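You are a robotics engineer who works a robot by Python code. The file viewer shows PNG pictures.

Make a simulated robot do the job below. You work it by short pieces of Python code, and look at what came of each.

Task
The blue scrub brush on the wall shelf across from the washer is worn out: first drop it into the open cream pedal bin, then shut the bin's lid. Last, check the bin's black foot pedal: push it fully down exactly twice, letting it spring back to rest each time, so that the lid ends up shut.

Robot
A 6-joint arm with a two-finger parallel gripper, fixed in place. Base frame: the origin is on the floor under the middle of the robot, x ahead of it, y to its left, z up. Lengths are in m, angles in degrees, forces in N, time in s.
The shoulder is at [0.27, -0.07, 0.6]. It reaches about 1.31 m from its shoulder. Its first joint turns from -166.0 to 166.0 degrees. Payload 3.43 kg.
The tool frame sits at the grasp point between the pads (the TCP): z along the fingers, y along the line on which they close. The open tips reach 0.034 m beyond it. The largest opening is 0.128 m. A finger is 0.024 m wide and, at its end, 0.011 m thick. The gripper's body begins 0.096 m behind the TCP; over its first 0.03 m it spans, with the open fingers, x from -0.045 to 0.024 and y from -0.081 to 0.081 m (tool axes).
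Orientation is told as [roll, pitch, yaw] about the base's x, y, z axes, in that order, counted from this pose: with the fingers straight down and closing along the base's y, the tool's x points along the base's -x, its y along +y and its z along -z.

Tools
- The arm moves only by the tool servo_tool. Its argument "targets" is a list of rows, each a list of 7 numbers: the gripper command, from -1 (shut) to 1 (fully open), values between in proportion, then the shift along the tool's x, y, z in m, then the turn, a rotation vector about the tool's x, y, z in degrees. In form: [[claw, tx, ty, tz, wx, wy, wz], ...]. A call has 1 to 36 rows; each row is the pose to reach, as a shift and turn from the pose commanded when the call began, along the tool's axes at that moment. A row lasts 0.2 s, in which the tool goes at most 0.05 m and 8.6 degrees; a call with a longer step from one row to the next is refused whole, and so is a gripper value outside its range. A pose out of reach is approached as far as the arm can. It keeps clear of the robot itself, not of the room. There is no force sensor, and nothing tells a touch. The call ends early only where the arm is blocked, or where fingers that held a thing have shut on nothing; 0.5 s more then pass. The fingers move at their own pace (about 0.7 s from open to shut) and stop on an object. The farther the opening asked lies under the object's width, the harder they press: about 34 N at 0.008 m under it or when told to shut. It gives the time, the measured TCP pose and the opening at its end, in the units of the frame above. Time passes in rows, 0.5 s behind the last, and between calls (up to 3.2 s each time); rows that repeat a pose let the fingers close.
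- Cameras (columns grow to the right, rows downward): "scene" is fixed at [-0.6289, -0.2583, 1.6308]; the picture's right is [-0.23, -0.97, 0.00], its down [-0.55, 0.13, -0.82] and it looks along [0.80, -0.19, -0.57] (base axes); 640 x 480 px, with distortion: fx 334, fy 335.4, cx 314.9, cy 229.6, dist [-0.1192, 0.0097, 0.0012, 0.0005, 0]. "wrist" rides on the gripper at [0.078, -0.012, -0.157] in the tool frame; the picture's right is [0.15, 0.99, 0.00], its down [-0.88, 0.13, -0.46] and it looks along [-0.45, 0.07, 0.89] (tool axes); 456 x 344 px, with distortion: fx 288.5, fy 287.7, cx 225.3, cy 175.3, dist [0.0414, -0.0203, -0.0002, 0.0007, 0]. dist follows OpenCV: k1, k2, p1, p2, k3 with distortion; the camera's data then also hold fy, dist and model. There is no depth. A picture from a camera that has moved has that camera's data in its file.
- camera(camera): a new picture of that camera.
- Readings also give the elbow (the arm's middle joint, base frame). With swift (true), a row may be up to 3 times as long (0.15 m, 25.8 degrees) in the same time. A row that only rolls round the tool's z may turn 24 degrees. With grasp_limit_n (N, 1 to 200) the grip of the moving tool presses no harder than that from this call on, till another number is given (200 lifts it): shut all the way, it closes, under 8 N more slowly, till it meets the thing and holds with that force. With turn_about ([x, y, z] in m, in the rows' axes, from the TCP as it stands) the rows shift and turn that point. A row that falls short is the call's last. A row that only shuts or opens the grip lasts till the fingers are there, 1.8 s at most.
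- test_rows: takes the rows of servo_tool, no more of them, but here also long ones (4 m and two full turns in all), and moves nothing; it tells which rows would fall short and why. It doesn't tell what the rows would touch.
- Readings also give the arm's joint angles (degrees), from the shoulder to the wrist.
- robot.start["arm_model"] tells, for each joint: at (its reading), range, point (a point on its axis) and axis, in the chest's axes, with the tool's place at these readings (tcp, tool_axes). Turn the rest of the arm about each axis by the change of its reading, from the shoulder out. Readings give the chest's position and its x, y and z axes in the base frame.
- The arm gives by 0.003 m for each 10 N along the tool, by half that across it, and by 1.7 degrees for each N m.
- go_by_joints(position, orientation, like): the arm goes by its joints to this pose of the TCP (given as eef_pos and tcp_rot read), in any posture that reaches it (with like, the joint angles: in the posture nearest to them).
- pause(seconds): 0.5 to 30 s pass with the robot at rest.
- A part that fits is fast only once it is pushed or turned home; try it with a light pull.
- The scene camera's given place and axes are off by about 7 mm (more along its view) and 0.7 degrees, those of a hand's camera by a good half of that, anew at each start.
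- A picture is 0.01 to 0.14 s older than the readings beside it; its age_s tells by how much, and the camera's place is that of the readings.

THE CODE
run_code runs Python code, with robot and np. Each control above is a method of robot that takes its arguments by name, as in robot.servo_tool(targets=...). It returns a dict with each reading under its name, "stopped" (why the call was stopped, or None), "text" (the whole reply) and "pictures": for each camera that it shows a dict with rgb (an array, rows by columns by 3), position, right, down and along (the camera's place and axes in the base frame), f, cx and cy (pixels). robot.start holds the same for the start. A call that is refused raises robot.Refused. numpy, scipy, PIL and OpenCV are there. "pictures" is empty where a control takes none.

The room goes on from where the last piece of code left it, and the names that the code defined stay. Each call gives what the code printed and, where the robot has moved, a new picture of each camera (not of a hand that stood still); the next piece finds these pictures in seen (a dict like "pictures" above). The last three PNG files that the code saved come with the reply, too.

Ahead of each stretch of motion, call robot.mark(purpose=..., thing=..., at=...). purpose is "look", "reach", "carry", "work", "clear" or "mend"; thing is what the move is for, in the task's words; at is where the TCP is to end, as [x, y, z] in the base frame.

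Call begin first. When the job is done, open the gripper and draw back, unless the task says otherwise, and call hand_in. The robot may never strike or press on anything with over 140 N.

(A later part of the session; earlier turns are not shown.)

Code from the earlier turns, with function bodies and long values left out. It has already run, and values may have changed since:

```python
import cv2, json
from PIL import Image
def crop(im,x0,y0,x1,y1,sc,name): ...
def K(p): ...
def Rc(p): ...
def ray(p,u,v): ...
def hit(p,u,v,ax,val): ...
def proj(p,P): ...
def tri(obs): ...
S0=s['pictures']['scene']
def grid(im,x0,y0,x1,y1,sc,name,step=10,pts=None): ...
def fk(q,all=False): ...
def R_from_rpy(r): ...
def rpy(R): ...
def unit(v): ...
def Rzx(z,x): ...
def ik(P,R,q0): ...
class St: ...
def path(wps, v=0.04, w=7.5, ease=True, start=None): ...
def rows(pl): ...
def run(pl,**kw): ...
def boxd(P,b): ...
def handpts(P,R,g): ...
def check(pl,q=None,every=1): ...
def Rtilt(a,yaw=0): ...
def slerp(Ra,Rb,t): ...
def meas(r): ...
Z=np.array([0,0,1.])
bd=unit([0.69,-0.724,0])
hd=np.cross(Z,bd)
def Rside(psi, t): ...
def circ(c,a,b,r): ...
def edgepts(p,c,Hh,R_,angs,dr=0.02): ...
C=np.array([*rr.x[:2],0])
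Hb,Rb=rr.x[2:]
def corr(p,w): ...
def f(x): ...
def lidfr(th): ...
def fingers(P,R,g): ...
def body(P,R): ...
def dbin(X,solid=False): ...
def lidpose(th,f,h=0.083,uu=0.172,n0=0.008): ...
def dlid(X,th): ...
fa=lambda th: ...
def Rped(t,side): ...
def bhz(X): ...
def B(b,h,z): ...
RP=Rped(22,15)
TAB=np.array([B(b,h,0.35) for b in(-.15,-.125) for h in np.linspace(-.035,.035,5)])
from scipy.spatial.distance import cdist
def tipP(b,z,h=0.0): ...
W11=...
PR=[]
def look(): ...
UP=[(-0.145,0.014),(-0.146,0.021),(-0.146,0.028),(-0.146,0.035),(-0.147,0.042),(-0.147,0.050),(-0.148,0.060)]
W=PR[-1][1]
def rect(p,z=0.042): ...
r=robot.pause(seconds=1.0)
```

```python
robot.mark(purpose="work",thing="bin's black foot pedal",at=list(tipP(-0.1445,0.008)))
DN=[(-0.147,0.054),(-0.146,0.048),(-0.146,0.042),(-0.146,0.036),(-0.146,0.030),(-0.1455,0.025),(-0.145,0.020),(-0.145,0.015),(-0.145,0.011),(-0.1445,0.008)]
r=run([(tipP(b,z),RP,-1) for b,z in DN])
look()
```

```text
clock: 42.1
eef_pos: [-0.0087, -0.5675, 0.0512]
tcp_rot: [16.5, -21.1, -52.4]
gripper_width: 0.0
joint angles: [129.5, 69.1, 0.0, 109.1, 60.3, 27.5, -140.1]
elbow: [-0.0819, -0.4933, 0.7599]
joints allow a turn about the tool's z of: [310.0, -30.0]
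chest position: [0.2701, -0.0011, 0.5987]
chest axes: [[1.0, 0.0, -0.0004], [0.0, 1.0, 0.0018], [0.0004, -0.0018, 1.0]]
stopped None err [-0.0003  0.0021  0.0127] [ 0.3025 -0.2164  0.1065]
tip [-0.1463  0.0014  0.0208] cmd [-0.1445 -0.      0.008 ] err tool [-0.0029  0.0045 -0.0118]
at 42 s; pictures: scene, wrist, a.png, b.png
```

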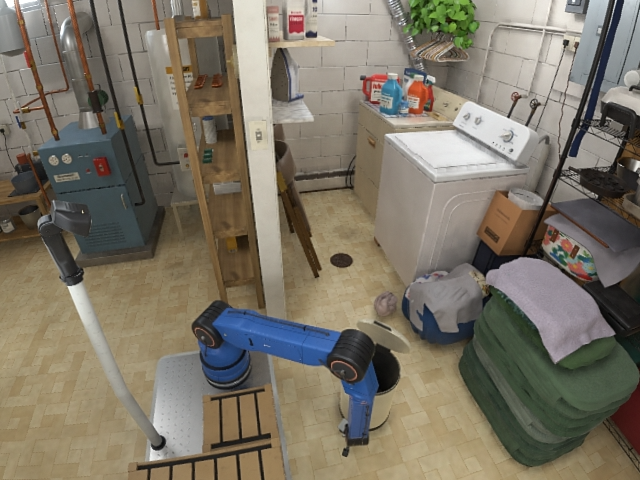

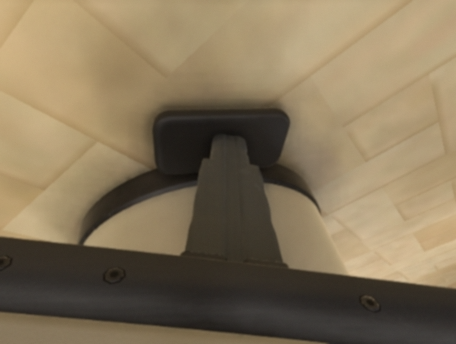

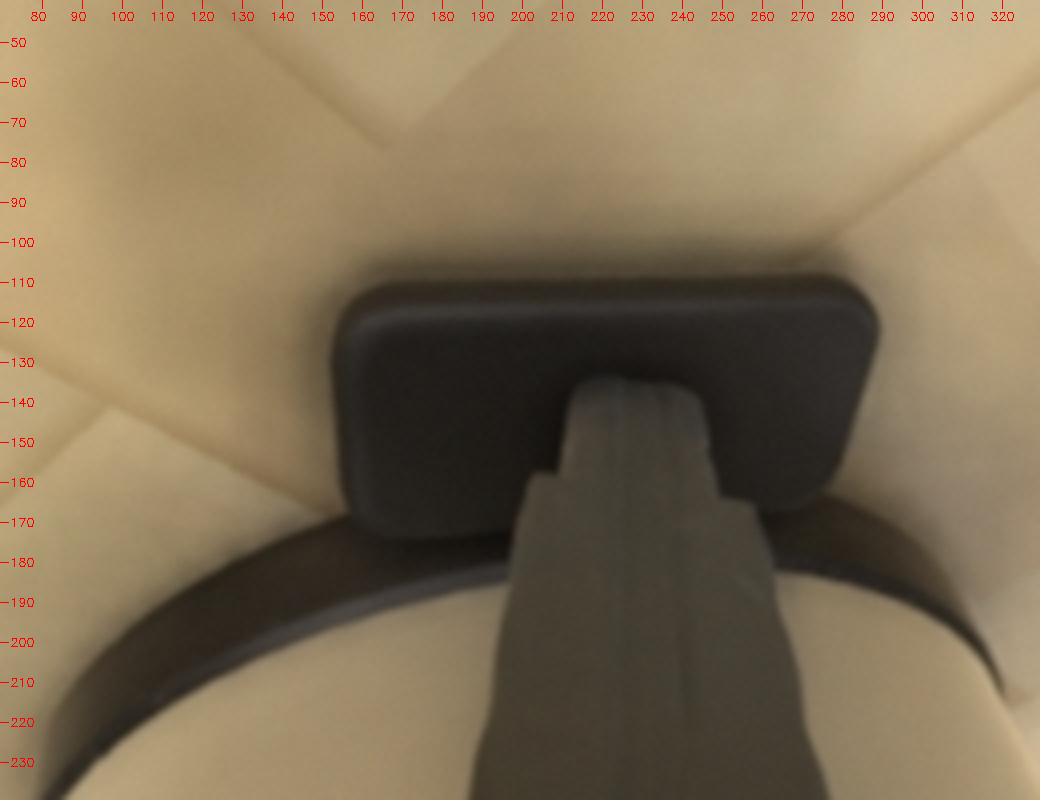

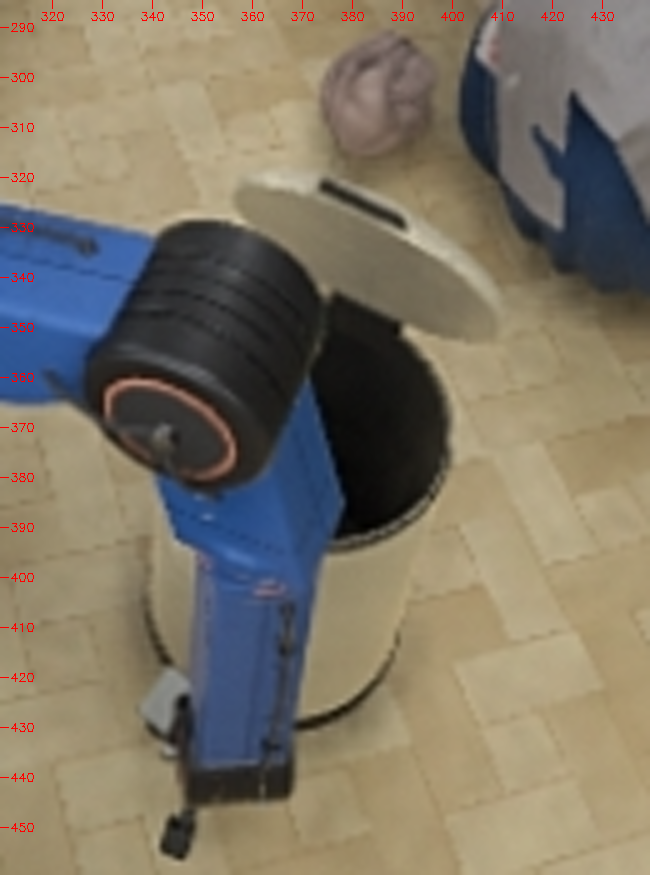

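```python
up=[(tipP(b,z),RP,-1) for b,z in UP]
back=path([(B(-0.205,-0.012,0.20),Rped(18,14),-0.6),(B(-0.24,-0.02,0.36),Rped(10,11),0.4),(B(-0.245,-0.02,0.53),Rped(4,8),1)],v=0.042,start=up[-1])
back=[(P,R,g if g>-0.75 else -1) for P,R,g in back]
check(back,every=3)
cl=min(min(dbin(np.vstack(fingers(*p)+[body(*p[:2])])),cdist(np.vstack(fingers(*p)+[body(*p[:2])]),TAB).min()) for p in back[1:]);print(cl)
t=robot.test_rows(targets=rows(up+back))['text'];print(t)
if 'every row is in reach' in t and cl>0.015:
    robot.mark(purpose="clear",thing="bin's black foot pedal",at=list(back[-1][0]))
    r=run(up+back)
    SF=robot.camera(camera='scene')['pictures']['scene'];WF=robot.camera(camera='wrist')['pictures']['wrist']
    grid(SF['rgb'],300,280,450,460,5,'b.png',10)
    grid(WF['rgb'],0,0,456,344,2,'a.png',20,np.r_[proj(WF,circ(C+Z*Hb,bd,hd,Rb)),proj(WF,[B(b,h,0.042) for b in(-.173,-.123) for h in(-.046,.046)])])
    Image.fromarray(cv2.resize(np.hstack([S0['rgb'][0:160,230:350],SF['rgb'][0:160,230:350]]),None,fx=5,fy=5,interpolation=cv2.INTER_CUBIC)).save('c.png')
```

```text
0 [-0.016 -0.562  0.105] [ 130.   64.  113.   57.   28. -137.] e0.0000 arm wall 0.364 hand wall 0.622 elb [-0.07 -0.48  0.81]
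3 [-0.047 -0.536  0.211] [ 132.   52.  118.   41.   29. -123.] e0.0000 arm wall 0.364 hand wall 0.641 elb [-0.05 -0.43  0.92]
6 [-0.071 -0.52   0.328] [ 133.   40.  120.   23.   33. -106.] e0.0000 arm wall 0.364 hand wall 0.652 elb [-0.   -0.36  1.01]
9 [-0.077 -0.515  0.449] [131.  28. 120.  11.  41. -93.] e0.0000 arm wall 0.364 hand wall 0.647 elb [ 0.07 -0.3   1.09]
12 [-0.077 -0.514  0.53 ] [130.  21. 119.   6.  48. -88.] e0.0000 arm wall 0.364 hand wall 0.643 elb [ 0.11 -0.26  1.12]
0.034512311930438744
every row is in reach
clock: 46.6
eef_pos: [-0.0795, -0.512, 0.5309]
tcp_rot: [8.0, -4.1, -47.3]
gripper_width: 0.1273
joint angles: [130.6, 20.5, 0.0, 118.7, 6.8, 48.4, -88.6]
elbow: [0.1109, -0.253, 1.1219]
joints allow a turn about the tool's z of: [260.0, -80.0]
chest position: [0.2702, -0.0013, 0.5985]
chest axes: [[1.0, 0.0, -0.0006], [0.0, 1.0, 0.0022], [0.0006, -0.0022, 1.0]]
stopped None err [-0.002   0.0022  0.0009] [-0.1172 -0.0826 -0.344 ]
at 47 s; pictures: scene, wrist, b.png, a.png, c.png
```

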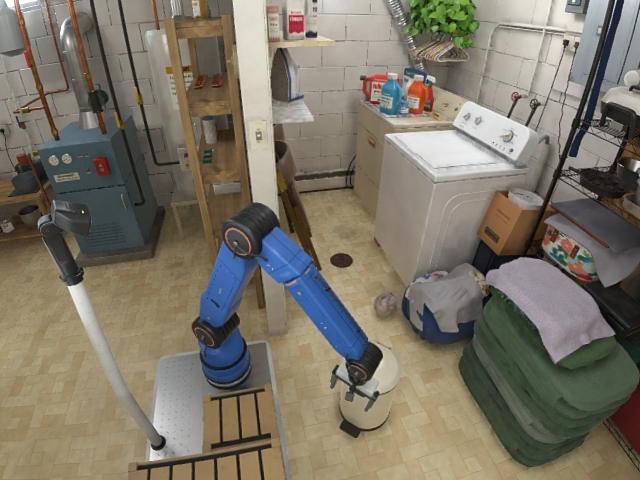

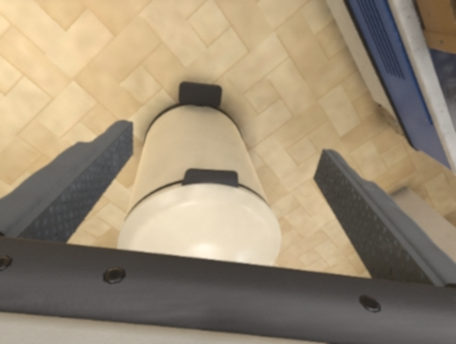

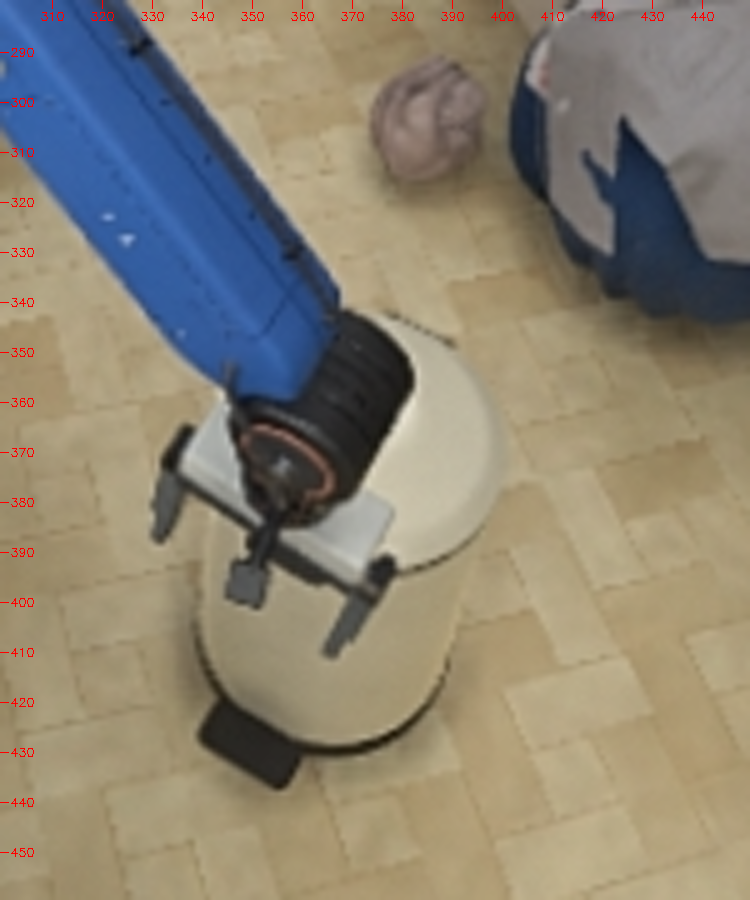

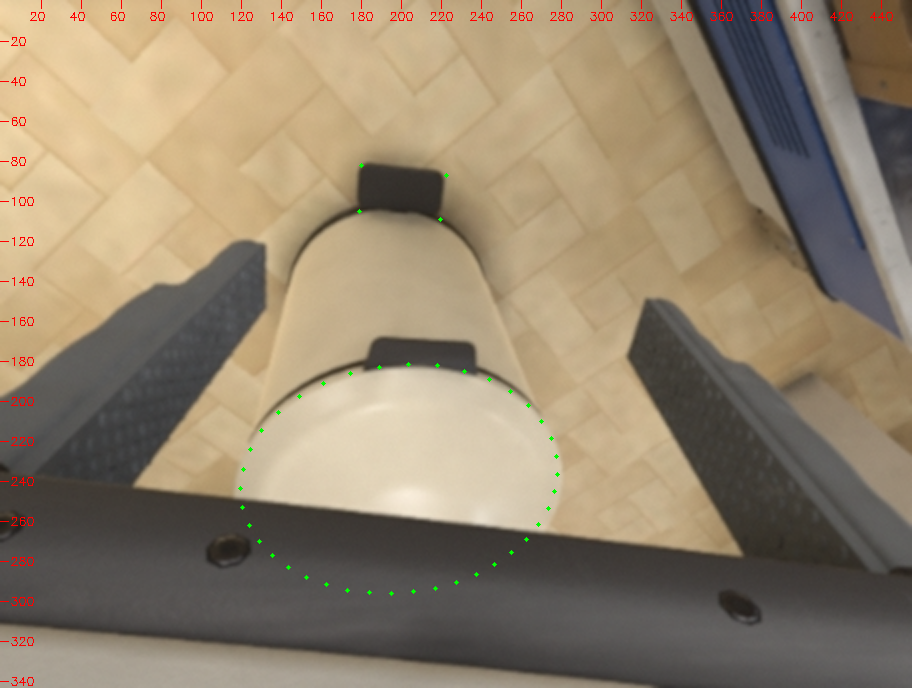

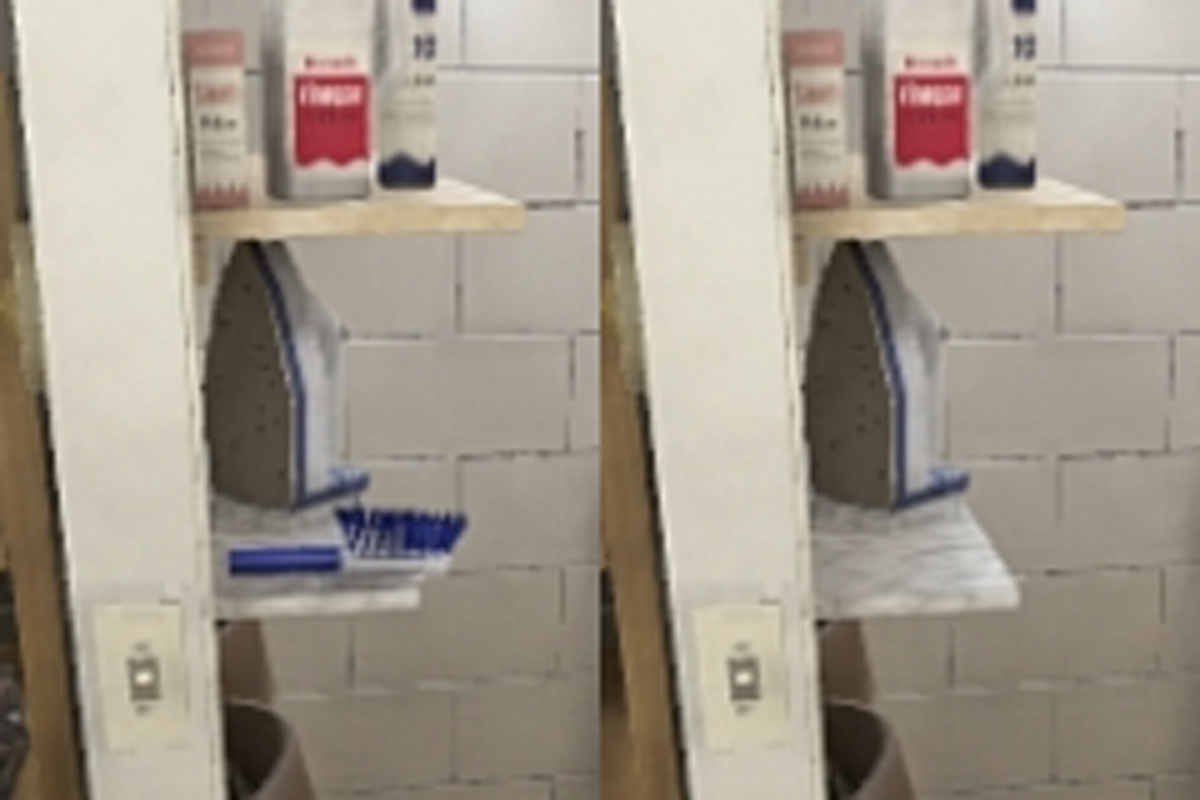

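Request:
hand_in()

```text
Handed in.
```

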